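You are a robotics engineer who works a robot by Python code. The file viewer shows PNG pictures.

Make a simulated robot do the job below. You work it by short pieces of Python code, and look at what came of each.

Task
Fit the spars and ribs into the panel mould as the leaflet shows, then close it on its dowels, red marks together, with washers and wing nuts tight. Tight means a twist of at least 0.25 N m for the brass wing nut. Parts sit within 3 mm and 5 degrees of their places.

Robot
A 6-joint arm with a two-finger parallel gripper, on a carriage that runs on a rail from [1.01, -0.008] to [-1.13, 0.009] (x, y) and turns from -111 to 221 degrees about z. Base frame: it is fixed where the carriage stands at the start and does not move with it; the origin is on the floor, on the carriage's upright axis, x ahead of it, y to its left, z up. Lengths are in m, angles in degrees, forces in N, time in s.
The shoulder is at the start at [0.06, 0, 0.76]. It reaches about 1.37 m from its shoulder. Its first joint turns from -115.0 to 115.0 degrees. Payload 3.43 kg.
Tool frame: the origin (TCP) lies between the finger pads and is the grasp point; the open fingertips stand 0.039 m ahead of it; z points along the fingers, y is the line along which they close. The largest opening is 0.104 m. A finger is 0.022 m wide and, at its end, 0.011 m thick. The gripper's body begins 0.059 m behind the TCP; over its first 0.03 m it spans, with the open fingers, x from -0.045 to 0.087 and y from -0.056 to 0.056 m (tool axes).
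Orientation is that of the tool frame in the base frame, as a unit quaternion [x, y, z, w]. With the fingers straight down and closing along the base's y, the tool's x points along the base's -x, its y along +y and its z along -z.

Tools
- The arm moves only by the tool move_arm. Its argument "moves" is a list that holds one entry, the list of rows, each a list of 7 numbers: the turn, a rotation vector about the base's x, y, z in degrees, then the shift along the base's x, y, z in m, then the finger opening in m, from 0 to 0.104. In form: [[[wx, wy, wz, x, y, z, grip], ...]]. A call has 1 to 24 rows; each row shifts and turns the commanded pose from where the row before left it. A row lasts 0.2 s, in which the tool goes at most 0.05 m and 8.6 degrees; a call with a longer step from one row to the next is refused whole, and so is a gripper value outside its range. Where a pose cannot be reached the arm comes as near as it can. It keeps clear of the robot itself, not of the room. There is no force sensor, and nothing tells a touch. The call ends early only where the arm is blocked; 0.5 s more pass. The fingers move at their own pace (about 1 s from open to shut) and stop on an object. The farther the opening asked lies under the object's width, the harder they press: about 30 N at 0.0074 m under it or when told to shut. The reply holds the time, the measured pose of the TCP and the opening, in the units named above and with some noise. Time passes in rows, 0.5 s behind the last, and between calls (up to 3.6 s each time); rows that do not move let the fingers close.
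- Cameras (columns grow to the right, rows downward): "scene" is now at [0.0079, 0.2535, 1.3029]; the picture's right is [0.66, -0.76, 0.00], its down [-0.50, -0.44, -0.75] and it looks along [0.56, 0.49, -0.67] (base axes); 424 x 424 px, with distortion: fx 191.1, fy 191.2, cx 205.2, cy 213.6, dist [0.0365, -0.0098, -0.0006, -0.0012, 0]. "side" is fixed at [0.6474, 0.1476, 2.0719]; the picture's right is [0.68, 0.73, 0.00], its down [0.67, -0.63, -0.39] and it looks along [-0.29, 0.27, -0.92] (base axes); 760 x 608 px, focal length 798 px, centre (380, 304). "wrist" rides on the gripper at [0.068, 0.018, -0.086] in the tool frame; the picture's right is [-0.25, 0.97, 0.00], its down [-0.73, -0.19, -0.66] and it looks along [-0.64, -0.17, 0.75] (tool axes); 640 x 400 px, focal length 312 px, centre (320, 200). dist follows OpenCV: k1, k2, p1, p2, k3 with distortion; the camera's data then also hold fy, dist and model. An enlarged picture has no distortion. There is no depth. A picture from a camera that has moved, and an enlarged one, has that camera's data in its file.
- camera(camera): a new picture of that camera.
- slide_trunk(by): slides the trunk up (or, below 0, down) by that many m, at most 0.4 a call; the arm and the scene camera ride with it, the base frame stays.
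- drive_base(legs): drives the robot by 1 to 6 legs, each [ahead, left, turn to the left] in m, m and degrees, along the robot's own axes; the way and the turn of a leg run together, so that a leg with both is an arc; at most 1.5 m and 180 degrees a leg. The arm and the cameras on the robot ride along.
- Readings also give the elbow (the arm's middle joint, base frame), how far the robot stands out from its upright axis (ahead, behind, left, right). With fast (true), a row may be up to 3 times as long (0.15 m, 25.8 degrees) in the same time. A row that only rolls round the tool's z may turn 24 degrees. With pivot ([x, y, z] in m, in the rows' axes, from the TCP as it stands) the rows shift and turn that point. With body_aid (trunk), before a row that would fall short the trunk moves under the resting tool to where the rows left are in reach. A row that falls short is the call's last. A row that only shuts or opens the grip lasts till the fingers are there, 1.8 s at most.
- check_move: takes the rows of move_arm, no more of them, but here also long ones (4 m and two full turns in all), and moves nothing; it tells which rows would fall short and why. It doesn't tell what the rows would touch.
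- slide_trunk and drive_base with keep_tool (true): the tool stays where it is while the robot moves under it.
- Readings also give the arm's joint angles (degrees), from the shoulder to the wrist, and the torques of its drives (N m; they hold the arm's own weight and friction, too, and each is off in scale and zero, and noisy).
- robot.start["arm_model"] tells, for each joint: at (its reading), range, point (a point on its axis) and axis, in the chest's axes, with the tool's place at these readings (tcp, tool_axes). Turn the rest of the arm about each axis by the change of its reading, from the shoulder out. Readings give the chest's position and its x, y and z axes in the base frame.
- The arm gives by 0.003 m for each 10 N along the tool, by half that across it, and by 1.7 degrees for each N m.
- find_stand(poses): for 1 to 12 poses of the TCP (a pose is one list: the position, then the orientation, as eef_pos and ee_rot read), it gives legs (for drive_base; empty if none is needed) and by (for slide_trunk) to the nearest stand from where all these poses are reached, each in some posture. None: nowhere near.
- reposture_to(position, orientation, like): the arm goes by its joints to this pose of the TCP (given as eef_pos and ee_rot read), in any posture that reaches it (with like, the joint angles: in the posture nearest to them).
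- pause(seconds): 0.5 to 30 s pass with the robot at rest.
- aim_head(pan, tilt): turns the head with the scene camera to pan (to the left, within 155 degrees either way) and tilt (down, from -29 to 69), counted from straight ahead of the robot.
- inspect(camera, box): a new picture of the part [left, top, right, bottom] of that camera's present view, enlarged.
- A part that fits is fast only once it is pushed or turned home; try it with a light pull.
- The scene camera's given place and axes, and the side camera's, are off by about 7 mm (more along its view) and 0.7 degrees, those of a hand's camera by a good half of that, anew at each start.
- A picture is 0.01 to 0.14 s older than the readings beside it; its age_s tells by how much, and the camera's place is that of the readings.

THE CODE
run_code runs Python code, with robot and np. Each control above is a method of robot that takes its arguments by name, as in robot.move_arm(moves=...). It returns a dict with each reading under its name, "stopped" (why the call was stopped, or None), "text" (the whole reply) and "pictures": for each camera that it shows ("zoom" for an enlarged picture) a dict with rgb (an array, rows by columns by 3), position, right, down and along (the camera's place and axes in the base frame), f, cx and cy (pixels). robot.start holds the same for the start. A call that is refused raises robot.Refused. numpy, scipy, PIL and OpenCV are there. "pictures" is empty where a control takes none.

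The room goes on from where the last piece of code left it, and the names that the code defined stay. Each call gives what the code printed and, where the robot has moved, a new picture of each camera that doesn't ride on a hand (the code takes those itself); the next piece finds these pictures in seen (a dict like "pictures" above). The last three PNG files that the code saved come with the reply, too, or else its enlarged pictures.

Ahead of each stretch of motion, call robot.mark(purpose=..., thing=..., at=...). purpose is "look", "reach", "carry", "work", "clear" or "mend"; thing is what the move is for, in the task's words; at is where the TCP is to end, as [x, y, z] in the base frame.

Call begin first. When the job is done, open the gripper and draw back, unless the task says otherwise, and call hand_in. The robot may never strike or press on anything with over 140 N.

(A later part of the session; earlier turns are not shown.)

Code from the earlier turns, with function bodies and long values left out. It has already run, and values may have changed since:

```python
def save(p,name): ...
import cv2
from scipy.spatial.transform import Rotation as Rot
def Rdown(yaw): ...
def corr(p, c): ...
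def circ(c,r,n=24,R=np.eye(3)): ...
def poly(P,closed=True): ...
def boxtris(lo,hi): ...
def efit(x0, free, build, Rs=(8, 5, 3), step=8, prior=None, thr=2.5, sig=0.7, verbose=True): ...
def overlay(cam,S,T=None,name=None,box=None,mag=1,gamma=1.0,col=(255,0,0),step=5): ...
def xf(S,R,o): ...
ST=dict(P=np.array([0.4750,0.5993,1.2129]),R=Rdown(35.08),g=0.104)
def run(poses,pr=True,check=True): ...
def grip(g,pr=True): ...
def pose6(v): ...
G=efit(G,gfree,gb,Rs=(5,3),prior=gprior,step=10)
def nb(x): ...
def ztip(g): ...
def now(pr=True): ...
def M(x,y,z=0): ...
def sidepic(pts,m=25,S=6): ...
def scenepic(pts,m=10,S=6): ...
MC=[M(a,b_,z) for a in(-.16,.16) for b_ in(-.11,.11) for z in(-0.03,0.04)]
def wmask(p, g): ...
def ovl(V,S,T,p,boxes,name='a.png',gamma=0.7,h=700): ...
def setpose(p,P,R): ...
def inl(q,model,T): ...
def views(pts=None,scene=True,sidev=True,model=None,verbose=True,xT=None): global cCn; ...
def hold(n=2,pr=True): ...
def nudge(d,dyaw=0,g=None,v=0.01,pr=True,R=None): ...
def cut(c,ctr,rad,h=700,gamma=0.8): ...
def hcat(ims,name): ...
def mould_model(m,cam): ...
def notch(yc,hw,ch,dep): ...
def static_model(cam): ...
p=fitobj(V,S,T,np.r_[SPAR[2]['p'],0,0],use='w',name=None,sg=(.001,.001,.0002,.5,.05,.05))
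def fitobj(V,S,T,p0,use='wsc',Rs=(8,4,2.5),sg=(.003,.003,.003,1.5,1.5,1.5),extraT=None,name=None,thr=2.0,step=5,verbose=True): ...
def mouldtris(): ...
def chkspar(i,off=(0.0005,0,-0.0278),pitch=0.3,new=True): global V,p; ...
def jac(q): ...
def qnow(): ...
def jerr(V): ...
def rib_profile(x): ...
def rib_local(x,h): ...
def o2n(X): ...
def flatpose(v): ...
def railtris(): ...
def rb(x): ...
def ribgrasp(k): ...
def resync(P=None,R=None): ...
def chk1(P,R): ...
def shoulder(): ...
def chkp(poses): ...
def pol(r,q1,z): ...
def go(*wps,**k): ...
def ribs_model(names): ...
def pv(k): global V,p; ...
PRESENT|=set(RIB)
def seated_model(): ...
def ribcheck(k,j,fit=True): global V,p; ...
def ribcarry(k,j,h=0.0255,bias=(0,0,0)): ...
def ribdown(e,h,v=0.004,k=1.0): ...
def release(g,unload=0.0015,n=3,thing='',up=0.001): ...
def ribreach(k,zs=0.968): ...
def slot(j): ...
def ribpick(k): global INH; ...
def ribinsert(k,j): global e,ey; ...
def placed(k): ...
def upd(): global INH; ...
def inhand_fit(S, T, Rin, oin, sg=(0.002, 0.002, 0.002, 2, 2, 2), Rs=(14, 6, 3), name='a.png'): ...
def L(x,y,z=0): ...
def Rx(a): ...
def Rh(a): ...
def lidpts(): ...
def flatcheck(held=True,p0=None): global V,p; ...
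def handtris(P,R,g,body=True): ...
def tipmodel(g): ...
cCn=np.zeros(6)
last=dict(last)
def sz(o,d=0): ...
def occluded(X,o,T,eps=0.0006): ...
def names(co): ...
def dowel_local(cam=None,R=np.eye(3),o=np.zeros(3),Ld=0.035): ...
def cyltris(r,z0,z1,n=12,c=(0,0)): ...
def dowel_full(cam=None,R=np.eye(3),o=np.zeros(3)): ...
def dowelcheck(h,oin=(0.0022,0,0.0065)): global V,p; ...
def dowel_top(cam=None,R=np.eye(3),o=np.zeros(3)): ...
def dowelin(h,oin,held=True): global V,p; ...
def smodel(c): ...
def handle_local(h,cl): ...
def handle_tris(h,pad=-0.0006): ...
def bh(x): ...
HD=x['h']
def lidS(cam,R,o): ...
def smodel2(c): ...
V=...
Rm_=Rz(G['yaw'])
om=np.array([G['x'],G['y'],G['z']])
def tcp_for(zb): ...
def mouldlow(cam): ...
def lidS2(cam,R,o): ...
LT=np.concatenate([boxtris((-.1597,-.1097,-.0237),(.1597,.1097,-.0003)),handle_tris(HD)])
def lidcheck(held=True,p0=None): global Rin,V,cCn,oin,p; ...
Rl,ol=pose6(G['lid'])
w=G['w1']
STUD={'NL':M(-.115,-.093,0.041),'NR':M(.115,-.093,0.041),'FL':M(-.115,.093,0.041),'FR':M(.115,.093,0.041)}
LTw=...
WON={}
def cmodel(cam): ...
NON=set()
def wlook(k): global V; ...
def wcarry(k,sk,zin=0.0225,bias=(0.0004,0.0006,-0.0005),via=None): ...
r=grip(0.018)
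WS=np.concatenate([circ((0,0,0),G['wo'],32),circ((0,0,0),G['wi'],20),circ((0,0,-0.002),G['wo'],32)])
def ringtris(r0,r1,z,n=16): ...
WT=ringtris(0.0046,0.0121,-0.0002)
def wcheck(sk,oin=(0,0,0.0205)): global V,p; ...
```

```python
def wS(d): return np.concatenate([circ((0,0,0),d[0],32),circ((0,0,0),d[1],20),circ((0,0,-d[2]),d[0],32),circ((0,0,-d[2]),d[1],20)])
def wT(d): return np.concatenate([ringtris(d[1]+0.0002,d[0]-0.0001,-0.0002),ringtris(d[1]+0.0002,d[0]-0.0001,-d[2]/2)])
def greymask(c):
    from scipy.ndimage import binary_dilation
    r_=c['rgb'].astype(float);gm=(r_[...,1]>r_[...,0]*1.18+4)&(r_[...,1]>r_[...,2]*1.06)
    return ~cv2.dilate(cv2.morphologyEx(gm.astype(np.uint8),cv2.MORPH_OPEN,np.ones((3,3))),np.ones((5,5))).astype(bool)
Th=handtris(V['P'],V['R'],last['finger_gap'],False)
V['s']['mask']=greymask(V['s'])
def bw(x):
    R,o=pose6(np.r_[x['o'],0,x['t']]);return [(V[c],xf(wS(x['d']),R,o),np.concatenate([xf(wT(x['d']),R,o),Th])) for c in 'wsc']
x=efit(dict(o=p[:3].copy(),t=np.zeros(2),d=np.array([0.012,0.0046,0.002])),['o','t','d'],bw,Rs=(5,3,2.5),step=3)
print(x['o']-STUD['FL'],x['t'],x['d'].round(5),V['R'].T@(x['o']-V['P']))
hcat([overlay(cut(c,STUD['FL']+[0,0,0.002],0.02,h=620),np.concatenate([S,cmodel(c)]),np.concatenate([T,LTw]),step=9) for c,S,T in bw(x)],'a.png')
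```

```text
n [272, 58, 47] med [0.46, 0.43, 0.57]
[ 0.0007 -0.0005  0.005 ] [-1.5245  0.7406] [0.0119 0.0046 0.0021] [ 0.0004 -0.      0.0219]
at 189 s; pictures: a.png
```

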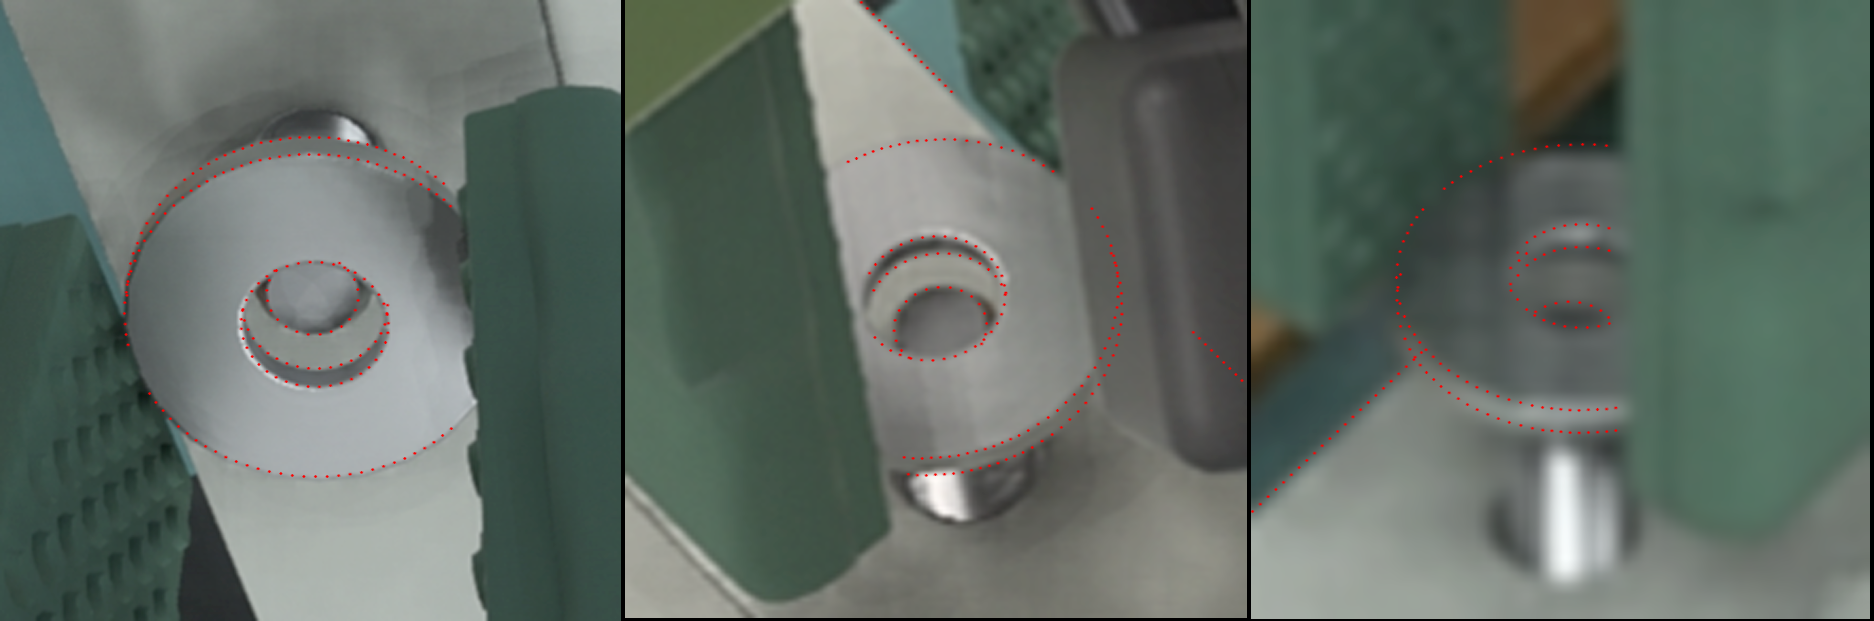

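```python
WD=np.array([0.01195,0.0046,0.002]);WS=wS(WD);WT=wT(WD)
P0=ST['P'].copy()
go((P0+[-0.0004,0.0003,-0.004],None,None,0.003),(P0+[-0.0004,0.0003,-0.0188],None,None,0.005),ramp=2)
```

```text
t 190.2 rows 6 stop None cmd [0.0473 0.5023 0.9371] err mm [-0.7 -0.3  2.1] deg [-0.46  0.   -0.11] gap 0.0239 
   q [-14.2, 23.4, 0.0, 130.8, -0.5, 26.1, -123.7] tq [5.05, -41.83, 0.99, -3.35, -0.48, -0.58, 0.14] chest z 0.9338
at 190 s; pictures: scene, side
```

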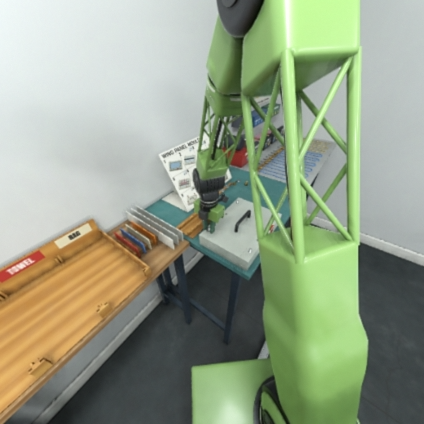

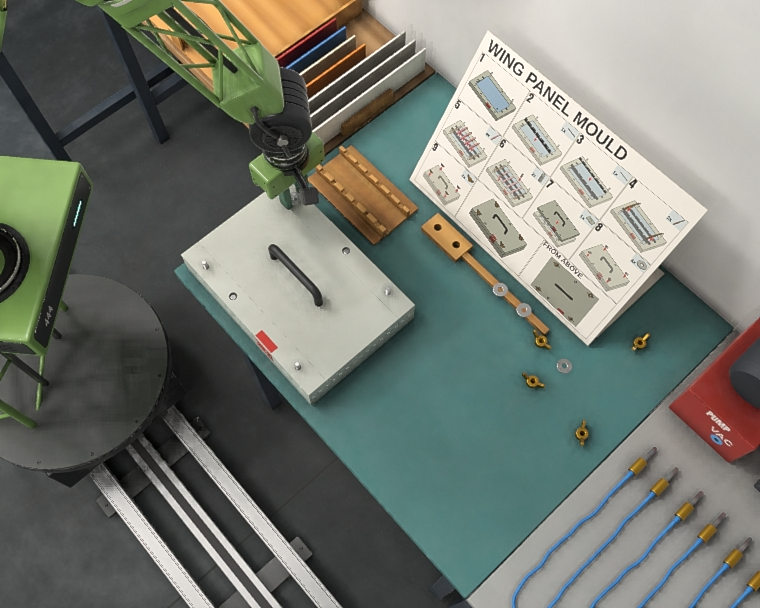

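```python
def wcheck(sk,oin=(0,0,0.0212)):
    global V,p
    s_=STUD[sk]
    og=np.array(last['eef_pos'])+ST['R']@np.array(oin)
    V=views([s_+[a,b_,c] for a in(-.03,.03) for b_ in(-.03,.03) for c in(-.02,.02)],verbose=False,model=cmodel,xT=np.concatenate([LTw,xf(ringtris(0.0036,0.0128,0),np.eye(3),og)]))
    og=V['P']+V['R']@np.array(oin)
    V['s']['mask']=greymask(V['s']);V['s']['T']=V['w']['T']
    print('seen-cmd',((V['P']-ST['P'])*1000).round(2),Rot.from_matrix(V['R']@ST['R'].T).as_rotvec(degrees=True).round(2),'by hand: underside off',((og-[0,0,0.002]-s_)*1000).round(2))
    p=fitobj(V,WS,WT,np.r_[og,0,0,0],Rs=(10,6,3,2.5),sg=(.001,.0003,.001,0.01,2,2),extraT=LTw,step=4)
    R,o=pose6(p)
    print('underside off',((o-[0,0,0.002]-s_)*1000).round(2),'over lid',round((o[2]-0.002-0.9136)*1000,2),'tilt',p[4:].round(2),'in hand',(V['R'].T@(o-V['P'])*1000).round(2))
    ctr=np.r_[s_[:2],o[2]]
    ims=[overlay(cut(V[c],ctr,rad,h=620),np.concatenate([xf(WS,R,o),cmodel(V[c])]),np.concatenate([xf(WT,R,o),V[c]['T'],LTw]),step=9) for c,rad in(('w',0.022),('s',0.025),('c',0.025))]
    hcat(ims,'a.png')
    return o-[0,0,0.002]-s_,V['R'].T@(o-V['P'])
e,oin=wcheck('FL',(0.0003,0,0.0219))
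```

```text
seen-cmd [-0.61 -0.9   2.21] [-0.43  0.03 -0.1 ] by hand: underside off [ -0.32  -0.17 -15.49]
n [157, 45, 31] med [0.43, 0.33, 0.55]
pose [ 0.0472  0.5011  0.9177  0.     -1.8816 -0.0573] sd mm [0.11 0.09 0.17] [0.01 0.23 0.25] slack mm [array([-0.05, -0.06,  0.02]), array([0.04, 0.08, 0.01]), array([-0.04, -0.12, -0.1 ])]
underside off [ -0.11  -0.3  -15.12] over lid 2.15 tilt [-1.88 -0.06] in hand [ 0.51  0.14 21.53]
at 190 s; pictures: a.png
```

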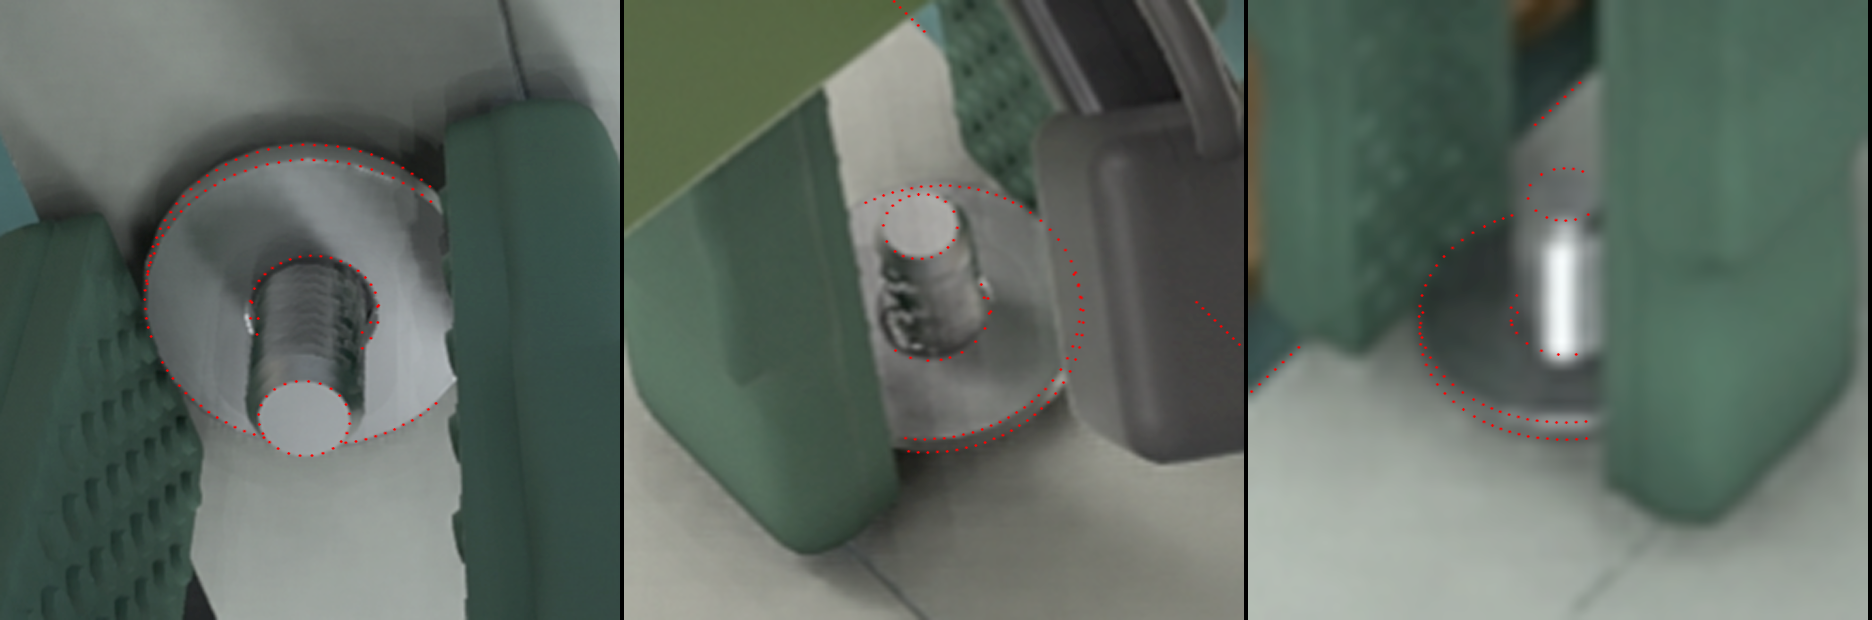

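```python
def wrelease(sk):
    robot.mark(purpose='clear',thing='washer',at=[float(ST['P'][0]),float(ST['P'][1]),0.975])
    P0=ST['P'].copy()
    run([(P0,ST['R'],0.033),(P0+[0,0,0.001],ST['R'],0.033),(P0+[0,0,0.004],ST['R'],0.033)])
    WON[sk]=np.r_[STUD[sk][:2],0.9156]
def wreach(k,via=None,zh=0.908,g=0.033,yaw=180):
    w=G[k];P0=ST['P'].copy()
    robot.mark(purpose='reach',thing='washer',at=[float(w[0]),float(w[1]),float(w[2]+0.0205)])
    go(*([((P0[0],P0[1],0.978),None,g,0.025)]+(via or [])+[((w[0],w[1]-0.004,0.965),Rdown(yaw),g),((w[0],w[1]+0.0007,zh),None,g,0.02)]),rnd=0.025)
wrelease('FL');wreach('w2')
```

```text
t 191.3 rows 3 stop None cmd [0.0473 0.5023 0.9411] err mm [-0.7  0.9  2.7] deg [-0.34  0.   -0.11] gap 0.0333 
   q [-14.1, 23.1, 0.0, 130.6, -0.5, 26.6, -123.8] tq [4.91, -40.81, 1.06, -4.39, -0.43, -0.38, 0.13] chest z 0.9337
t 194.6 rows 15 stop None cmd [0.3859 0.6537 0.908 ] err mm [-0.5  0.4  1.1] deg [-0.34  0.   -0.11] gap 0.0333 
   q [-1.6, 44.8, 0.0, 86.2, -0.4, 49.3, -136.5] tq [4.77, -66.91, 0.73, -7.87, -0.45, -0.54, 0.08] chest z 0.9338
at 195 s; pictures: scene, side
```

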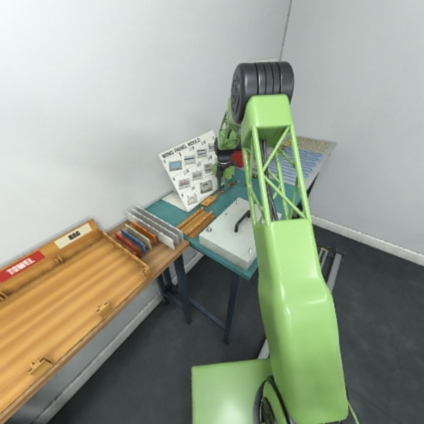

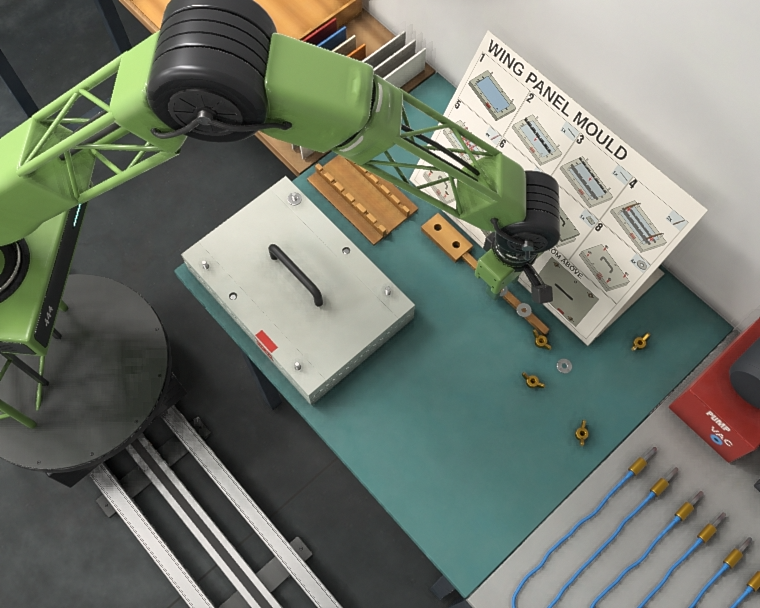

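```python
wlook('w2')
ps=sidepic([STUD['FL']+[a,b_,0] for a in(-.04,.04) for b_ in(-.04,.04)],5);save(cut(ps,WON['FL'],0.03,h=500),'b.png')
```

```text
seen-cmd [-0.2   0.29  0.81] [-0.37 -0.04 -0.08] to washer [-0.2   0.99 36.86] readings [-0.5  1.1 37.2] [ 0.8  1.1 36.8]
at 195 s; pictures: a.png, b.png
```

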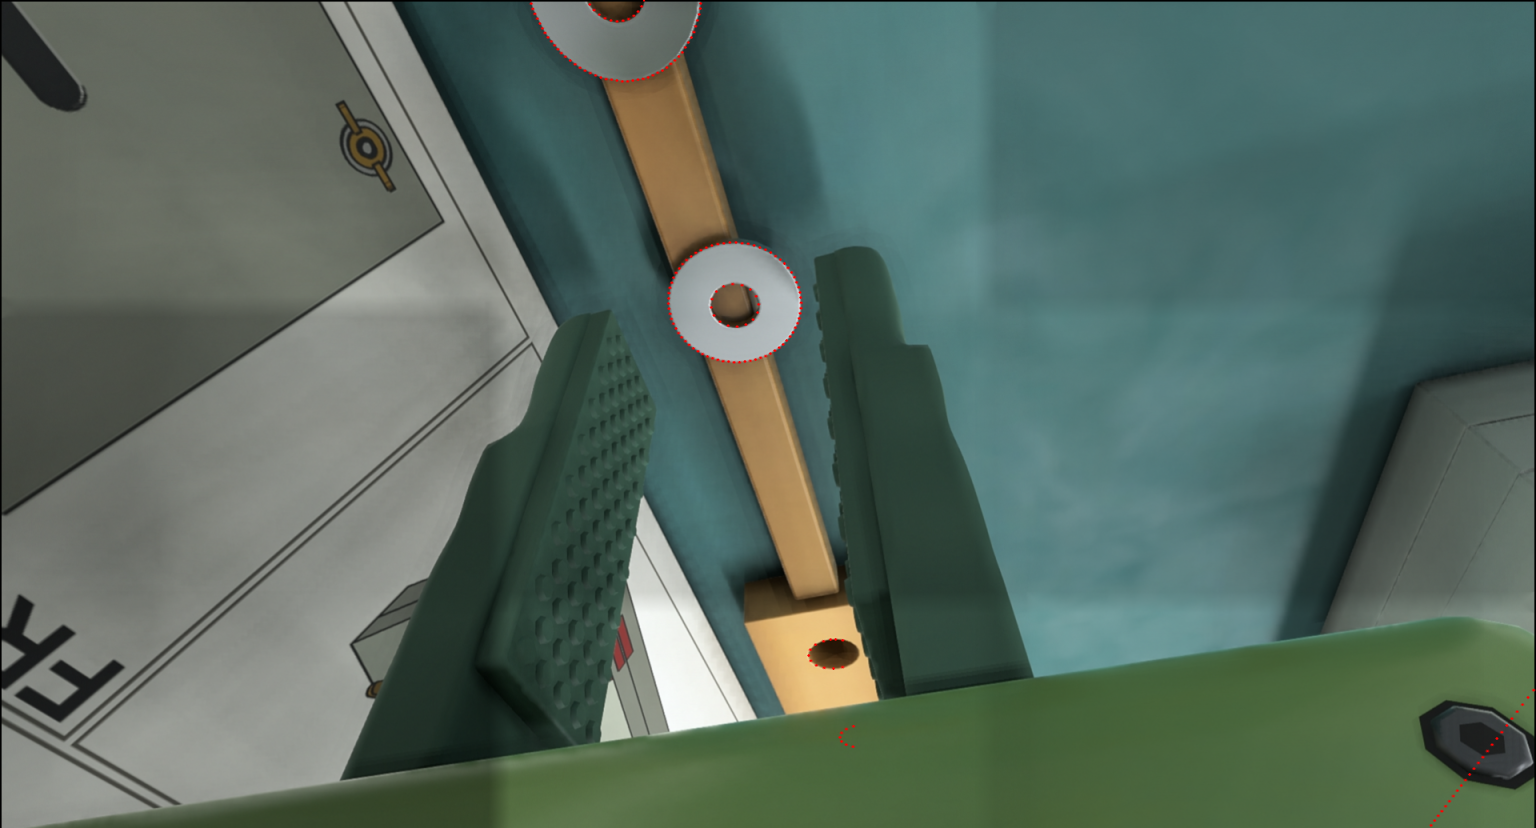

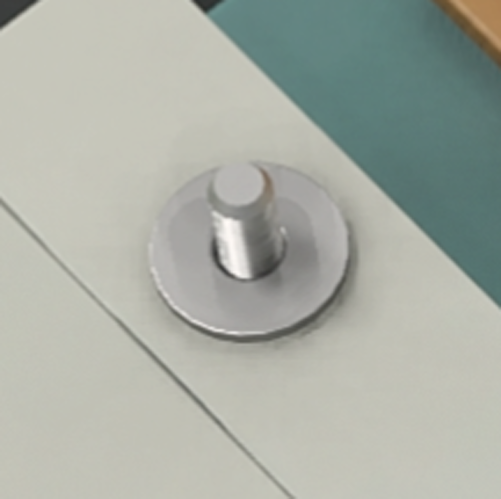

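```python
def wpick(k,dxy,z=0.8916):
    go(((ST['P'][0]+dxy[0],ST['P'][1]+dxy[1],z),None,ST['g'],0.01))
    r=grip(0.018);print(r['finger_gap'])
    assert 0.021<r['finger_gap']<0.0255
wpick('w2',(0.0001,-0.0004))
wcarry('w2','NL',via=[((0.24,0.51,1.001),None,None),((0.085,0.355,1.001),None,None)],bias=(0.0004,0.0009,-0.0005))
```

```text
t 195.7 rows 4 stop None cmd [0.386  0.6533 0.8916] err mm [-2.   0.5  1.5] deg [-0.34  0.   -0.11] gap 0.0333 
   q [-1.5, 45.5, 0.0, 87.0, -0.4, 47.8, -136.5] tq [5.11, -66.43, 0.59, -7.27, -0.31, -0.61, 0.08] chest z 0.9338
t 196.5 rows 1 stop None cmd [0.386  0.6533 0.8916] err mm [-2.   0.5  1.4] deg [-0.34  0.   -0.11] gap 0.0236 
   q [-1.5, 45.5, 0.0, 87.0, -0.4, 47.8, -136.5] tq [4.26, -65.99, 0.82, -8.78, -0.32, -0.49, 0.12] chest z 0.9338
0.0236
t 200.8 rows 19 stop None cmd [0.0466 0.3163 0.9559] err mm [-0.5  2.3  2.9] deg [-0.34  0.   -0.11] gap 0.0236 
   q [0.1, 14.5, 0.0, 145.5, -0.9, 20.2, -137.6] tq [5.27, -30.66, 1.07, -2.51, -0.31, -0.52, 0.21] chest z 0.9338
at 201 s; pictures: scene, side
```

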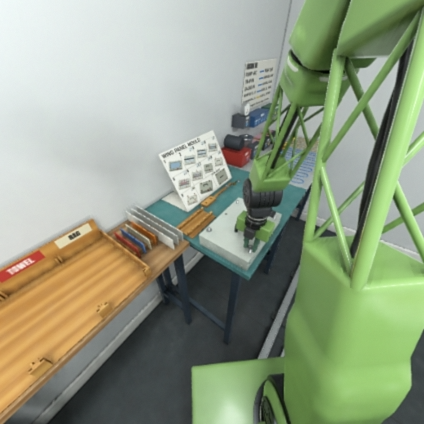

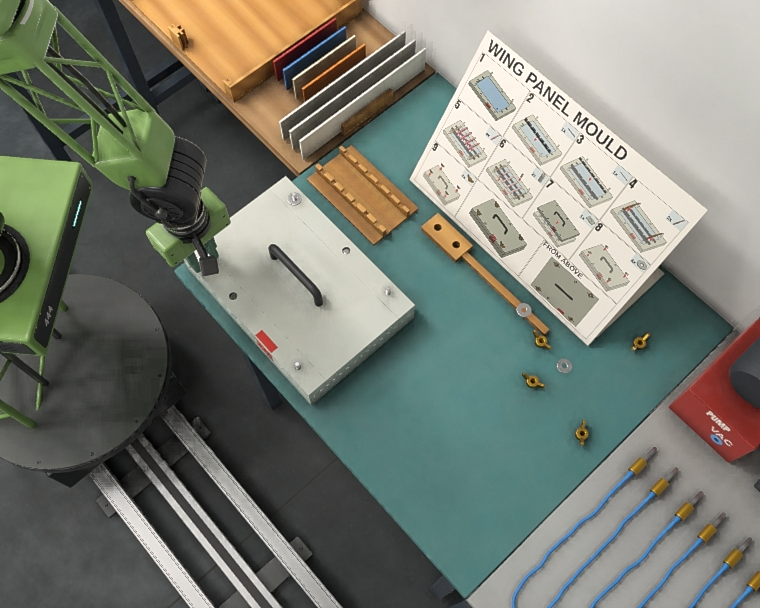

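```python
e,oin=wcheck('NL',(0,0,0.021))
```

```text
seen-cmd [-0.64  0.7   2.15] [-0.35  0.09 -0.08] by hand: underside off [-0.27  1.47  4.15]
n [184, 30, 62] med [0.51, 0.9, 0.7]
pose [ 0.0462  0.3171  0.9366  0.0001 -1.1656  0.9642] sd mm [0.1  0.08 0.17] [0.01 0.23 0.26] slack mm [array([0.05, 0.11, 0.07]), array([ 0.  , -0.07, -0.01]), array([-0.16, -0.08, -0.13])]
underside off [0.02 1.66 3.72] over lid 20.99 tilt [-1.17  0.96] in hand [ 0.29 -0.19 21.43]
at 201 s; pictures: a.png
```

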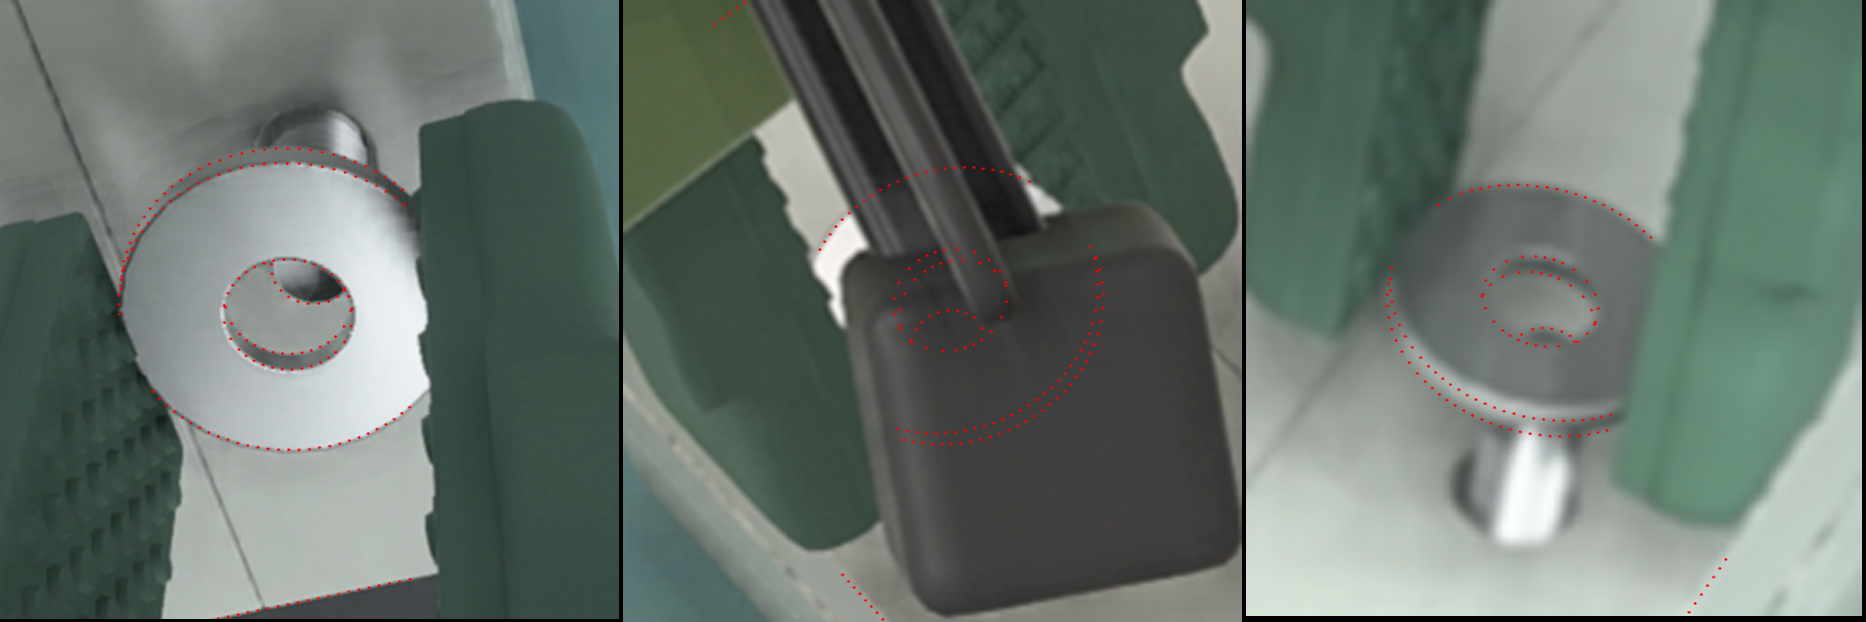

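```python
def wdown(e,k=0.85,end=0.0016):
    P0=ST['P'].copy();d=-k*np.r_[e[:2],0];dz=(STUD['FL'][2]+e[2])-0.9136-end
    ps=[(P0+d+[0,0,-0.001],ST['R'],ST['g']),(P0+d+[0,0,-0.0025],ST['R'],ST['g'])]
    for z in np.linspace(-0.0025,-dz,5)[1:]: ps.append((P0+d+[0,0,z],ST['R'],ST['g']))
    run(ps)
wdown(e)
```

```text
t 202.3 rows 6 stop None cmd [0.0465 0.3149 0.9365] err mm [-0.4  2.3  3.2] deg [-0.34  0.   -0.11] gap 0.0225 
   q [0.3, 16.6, 0.0, 146.7, -0.8, 17.0, -137.8] tq [5.49, -31.74, 0.98, -2.53, -0.43, -0.85, 0.14] chest z 0.9338
at 202 s; pictures: scene, side
```

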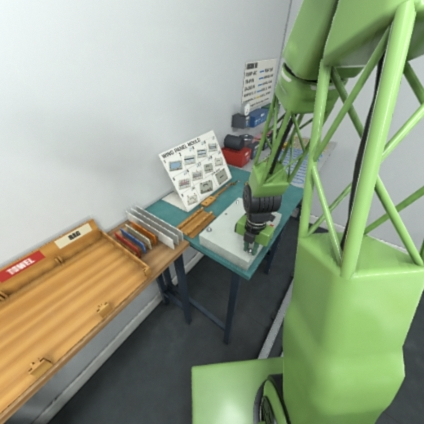

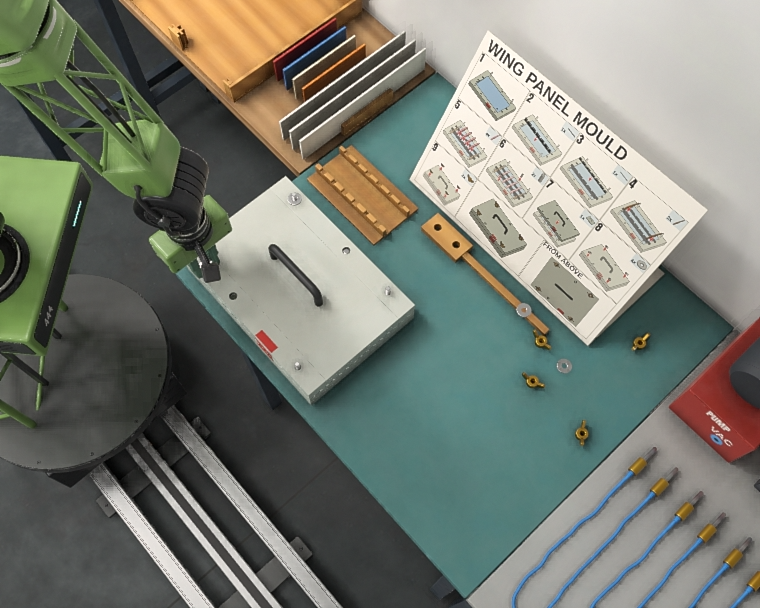

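```python
e,oin=wcheck('NL',oin)
```

```text
seen-cmd [-0.27  0.63  2.22] [-0.3   0.2  -0.17] by hand: underside off [  0.33   0.2  -15.6 ]
n [142, 31, 42] med [0.46, 1.2, 0.86]
pose [ 0.0469  0.3152  0.9189 -0.     -4.3147  3.8341] sd mm [0.11 0.08 0.18] [0.01 0.24 0.26] slack mm [array([0.01, 0.03, 0.07]), array([ 0.05, -0.02, -0.03]), array([-0.25,  0.16, -0.14])]
underside off [  0.75  -0.19 -13.95] over lid 3.32 tilt [-4.31  3.83] in hand [ 0.7   0.21 19.78]
at 202 s; pictures: a.png
```

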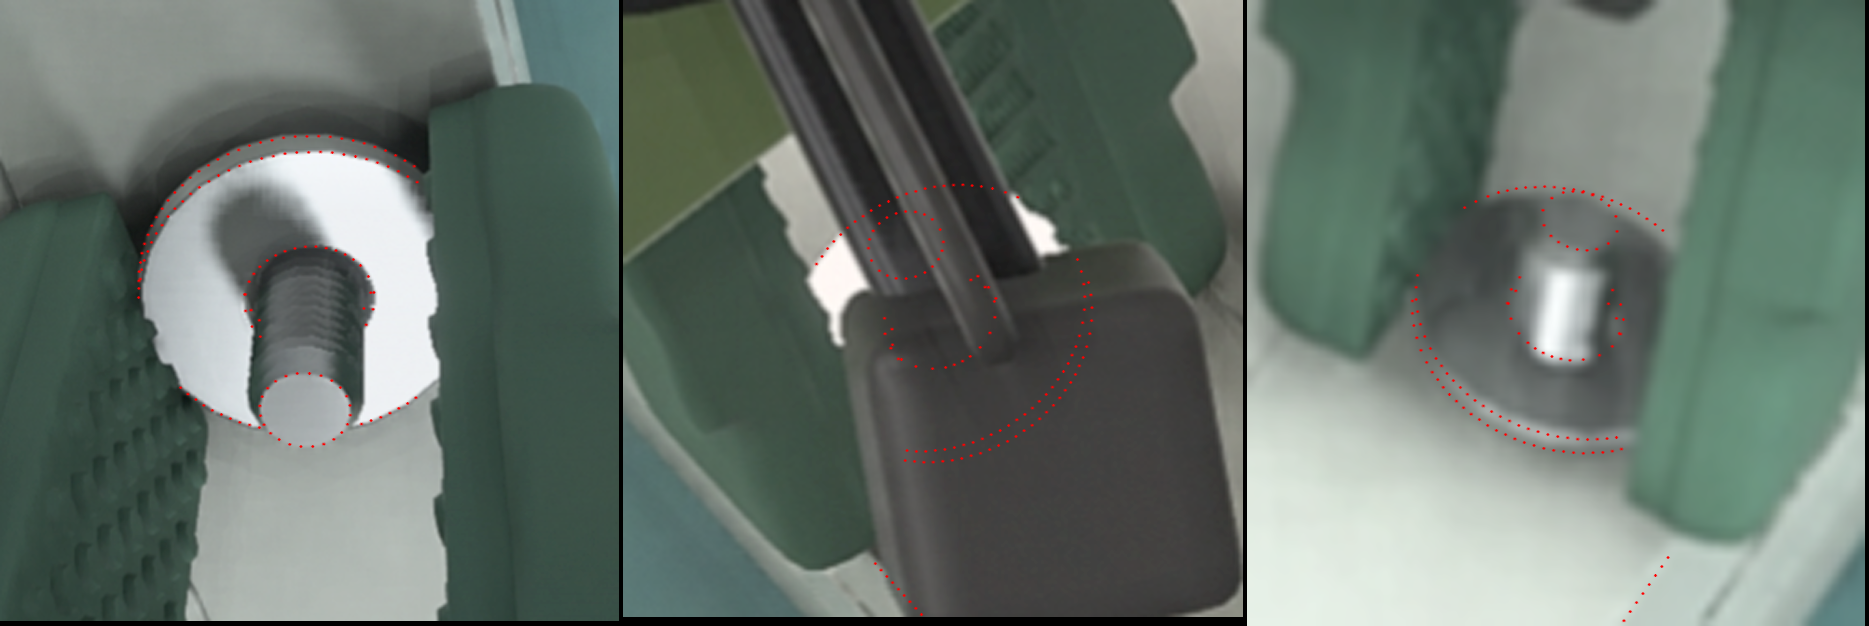

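```python
wrelease('NL')
P0=ST['P'].copy();w=G['w3']
robot.mark(purpose='reach',thing='washer',at=[float(w[0]),float(w[1]),float(w[2]+0.0205)])
go(((P0[0],P0[1],1.001),None,0.033,0.028),((0.24,0.485,1.001),None,0.033),((w[0],w[1]-0.004,0.965),None,0.033),((w[0],w[1]+0.0002,0.908),None,0.033,0.02),rnd=0.025)
```

```text
t 203.9 rows 3 stop None cmd [0.0465 0.3149 0.9405] err mm [0.1 1.2 3. ] deg [-0.34  0.   -0.11] gap 0.0324 
   q [0.4, 16.2, 0.0, 146.5, -0.8, 17.6, -137.9] tq [4.8, -30.93, 0.46, -1.57, -0.46, -0.46, 0.1] chest z 0.9337
t 208.2 rows 19 stop None cmd [0.4374 0.6552 0.908 ] err mm [-1.5  1.5  1.7] deg [-0.23 -0.23 -0.11] gap 0.0324 
   q [0.4, 47.4, 0.0, 79.8, -0.4, 52.8, -138.5] tq [4.7, -68.21, 0.74, -8.79, -0.37, -0.75, 0.04] chest z 0.9338
at 208 s; pictures: scene, side
```

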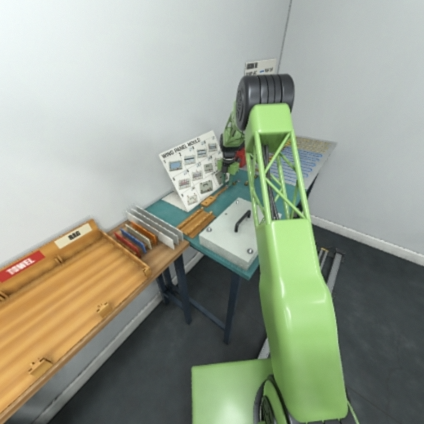

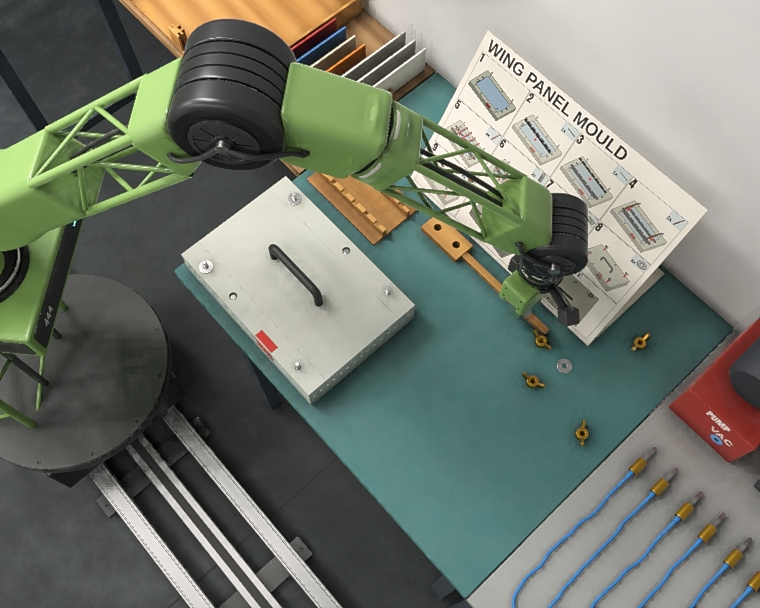

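```python
wlook('w3')
ps=sidepic([STUD['NL']+[a,b_,0] for a in(-.04,.04) for b_ in(-.04,.04)],5);pc=corr(corr(scenepic(MC),G['cC0']),cCn);hcat([cut(ps,WON['NL'],0.03,h=500),cut(pc,WON['NL'],0.03,h=500)],'b.png')
```

```text
seen-cmd [-1.15  0.67  3.34] [-0.21 -0.17 -0.08] to washer [-1.15  0.87 39.33] readings [-1.5  1.7 37.7] [-1.9  1.1 37.6]
at 208 s; pictures: a.png, b.png
```

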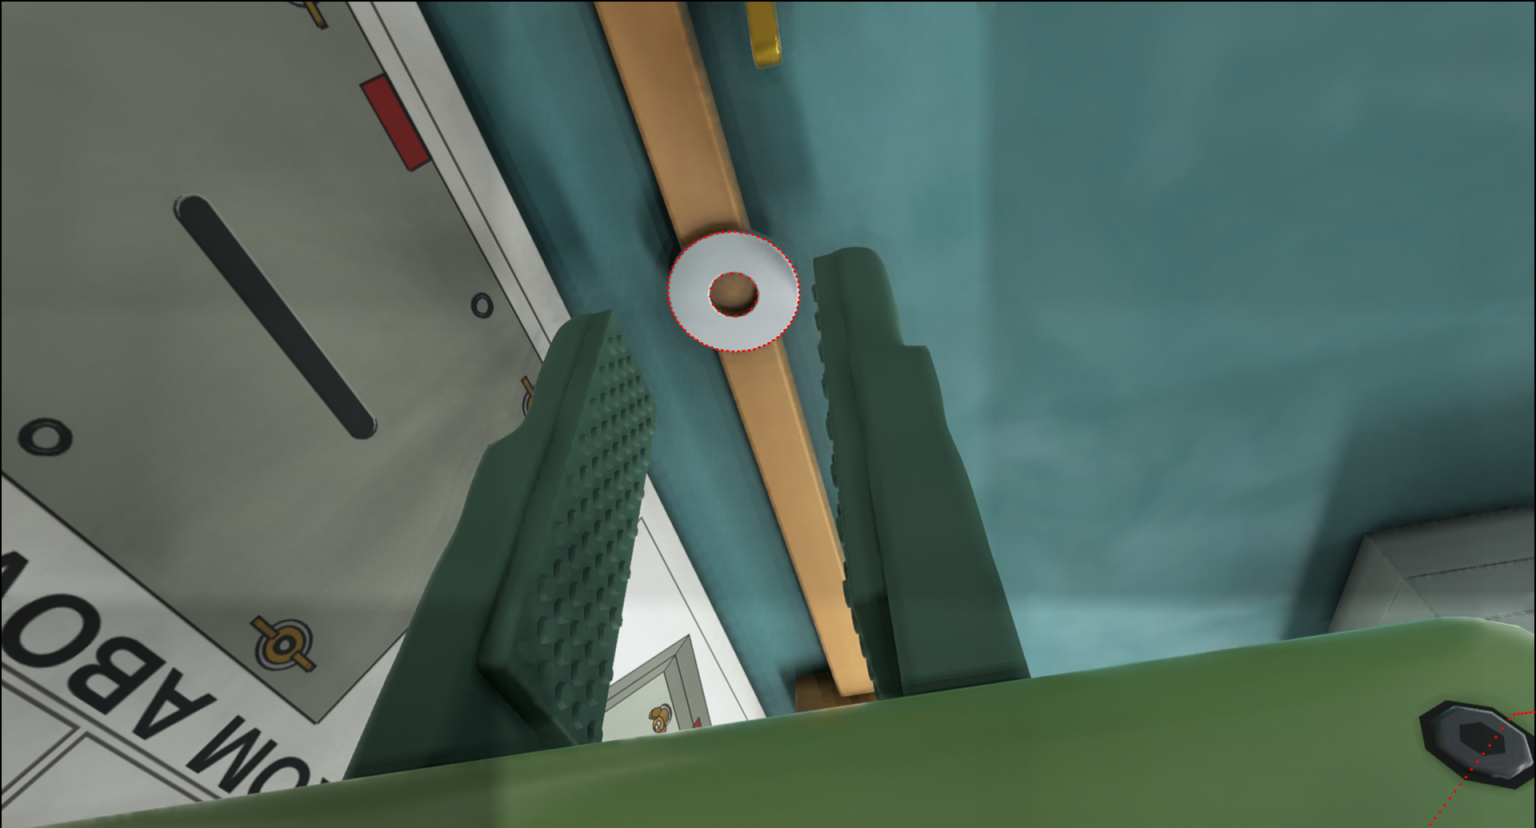

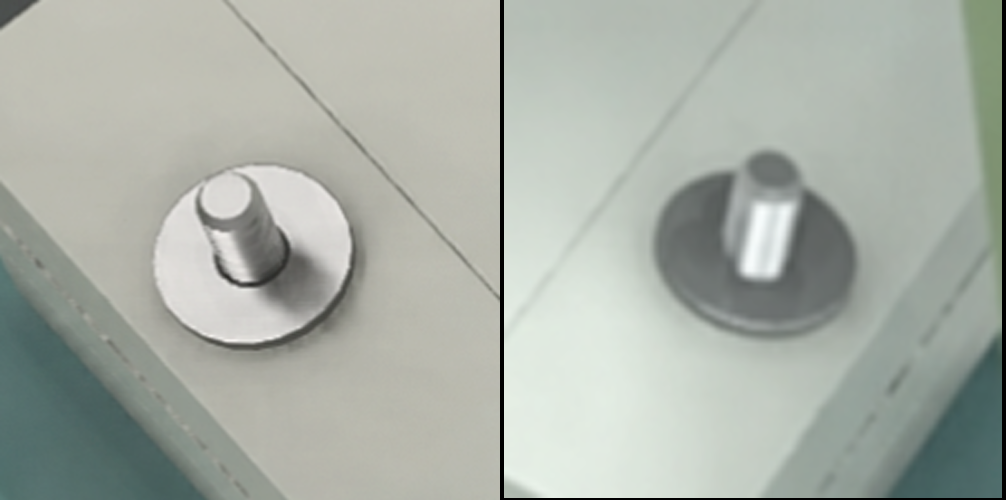

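```python
wpick('w3',(0.0009,-0.0005),z=0.8902)
wcarry('w3','NR',bias=(0.0008,-0.0003,-0.0012))
```

```text
t 209.2 rows 4 stop None cmd [0.4383 0.6547 0.8902] err mm [-1.   1.   2.3] deg [-0.23 -0.23 -0.11] gap 0.0324 
   q [0.5, 48.3, 0.0, 80.3, -0.4, 51.4, -138.6] tq [5.22, -69.47, 0.14, -8.83, -0.37, -0.56, 0.07] chest z 0.9338
t 210.0 rows 1 stop None cmd [0.4383 0.6547 0.8902] err mm [-0.6  1.3  2.8] deg [-0.23 -0.23 -0.11] gap 0.0225 
   q [0.5, 48.3, 0.0, 80.2, -0.4, 51.5, -138.6] tq [4.99, -68.4, 0.87, -8.45, -0.41, -0.62, 0.08] chest z 0.9338
0.0225
t 213.5 rows 16 stop None cmd [0.2769 0.3138 0.9552] err mm [-0.6  2.2  2.9] deg [-0.23 -0.23 -0.11] gap 0.0225 
   q [14.9, 24.6, 0.0, 124.1, -0.5, 31.3, -152.7] tq [4.98, -43.73, 1.03, -4.5, -0.33, -0.56, 0.16] chest z 0.9338
at 214 s; pictures: scene, side
```

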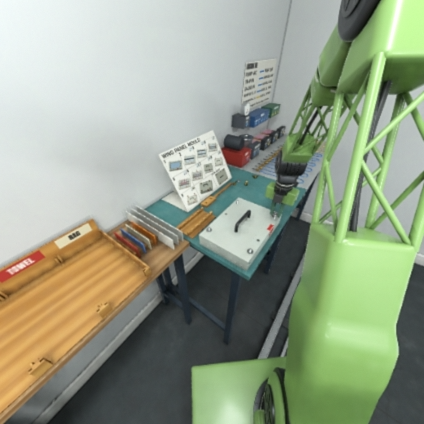

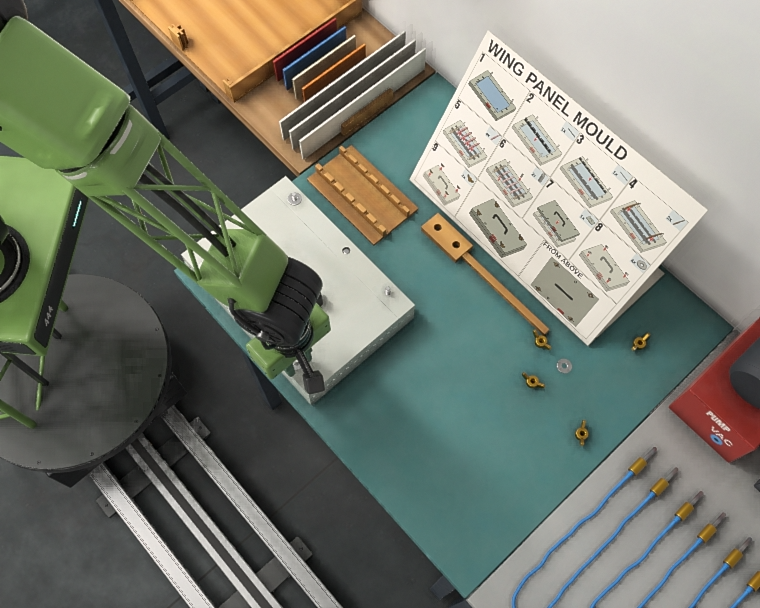

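```python
e,oin=wcheck('NR',(0,0,0.0208))
```

```text
seen-cmd [-0.32  0.41  2.72] [-0.39 -0.2  -0.03] by hand: underside off [ 0.55 -0.03  4.22]
n [171, 59, 52] med [0.53, 0.87, 0.43]
pose [ 0.276   0.314   0.9371 -0.     -1.0275  0.0392] sd mm [0.1  0.08 0.17] [0.01 0.23 0.27] slack mm [array([ 0.11, -0.1 , -0.08]), array([-0.08,  0.07,  0.04]), array([ 0.06, -0.01,  0.08])]
underside off [-0.16 -0.04  4.23] over lid 21.5 tilt [-1.03  0.04] in hand [-0.71  0.   20.79]
at 214 s; pictures: a.png
```

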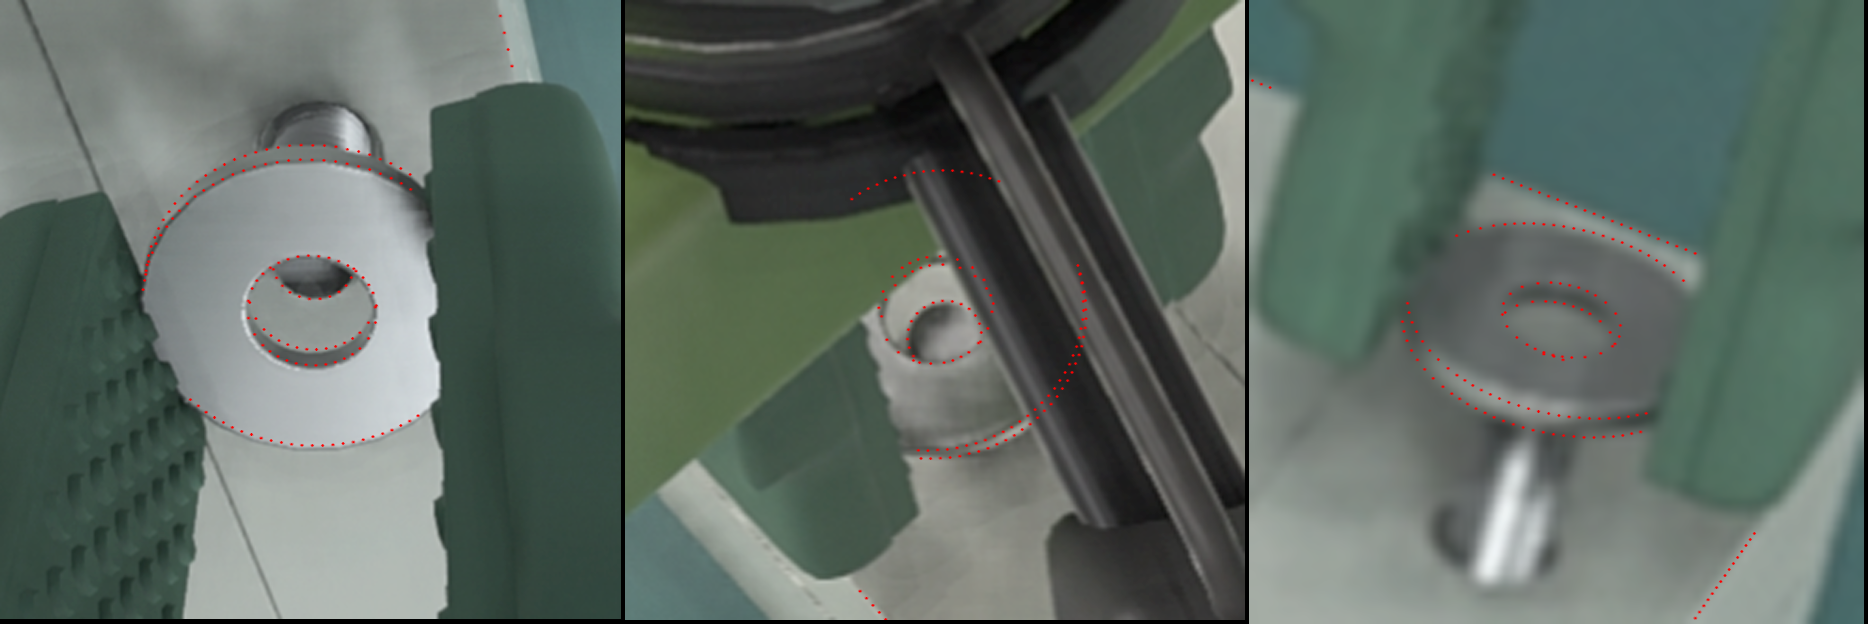

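```python
wdown(e,k=0.0,end=0.0022)
```

```text
t 215.0 rows 6 stop None cmd [0.2769 0.3138 0.9359] err mm [-1.5  1.8  2.8] deg [-0.23 -0.23 -0.11] gap 0.0225 
   q [14.9, 26.0, 0.0, 124.9, -0.5, 29.0, -152.8] tq [5.24, -43.29, 1.02, -3.5, -0.34, -0.35, 0.12] chest z 0.9338
at 215 s; pictures: scene, side
```

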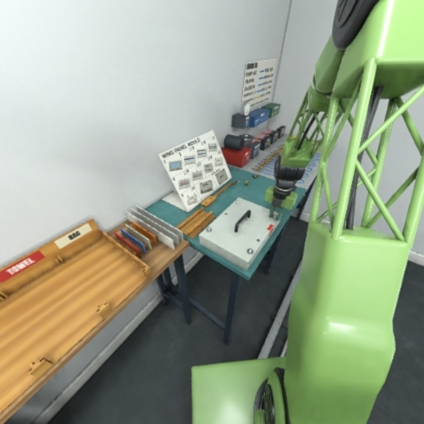

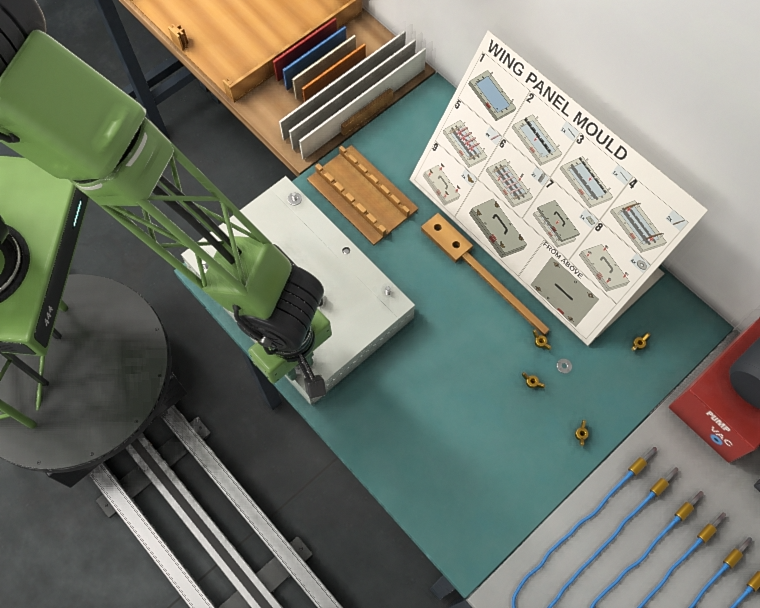

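```python
e,oin=wcheck('NR',oin)
```

```text
seen-cmd [-0.01  0.87  2.84] [-0.32 -0.18 -0.02] by hand: underside off [  0.15   0.45 -14.96]
n [141, 60, 36] med [0.51, 0.62, 0.82]
pose [ 0.2767  0.3145  0.9191 -0.     -1.9387 -0.9252] sd mm [0.1  0.08 0.18] [0.01 0.24 0.26] slack mm [array([-0.01,  0.12, -0.01]), array([ 0.  , -0.06, -0.01]), array([ 0.02, -0.09,  0.01])]
underside off [  0.56   0.46 -13.72] over lid 3.54 tilt [-1.94 -0.93] in hand [-0.29  0.   19.56]
at 215 s; pictures: a.png
```

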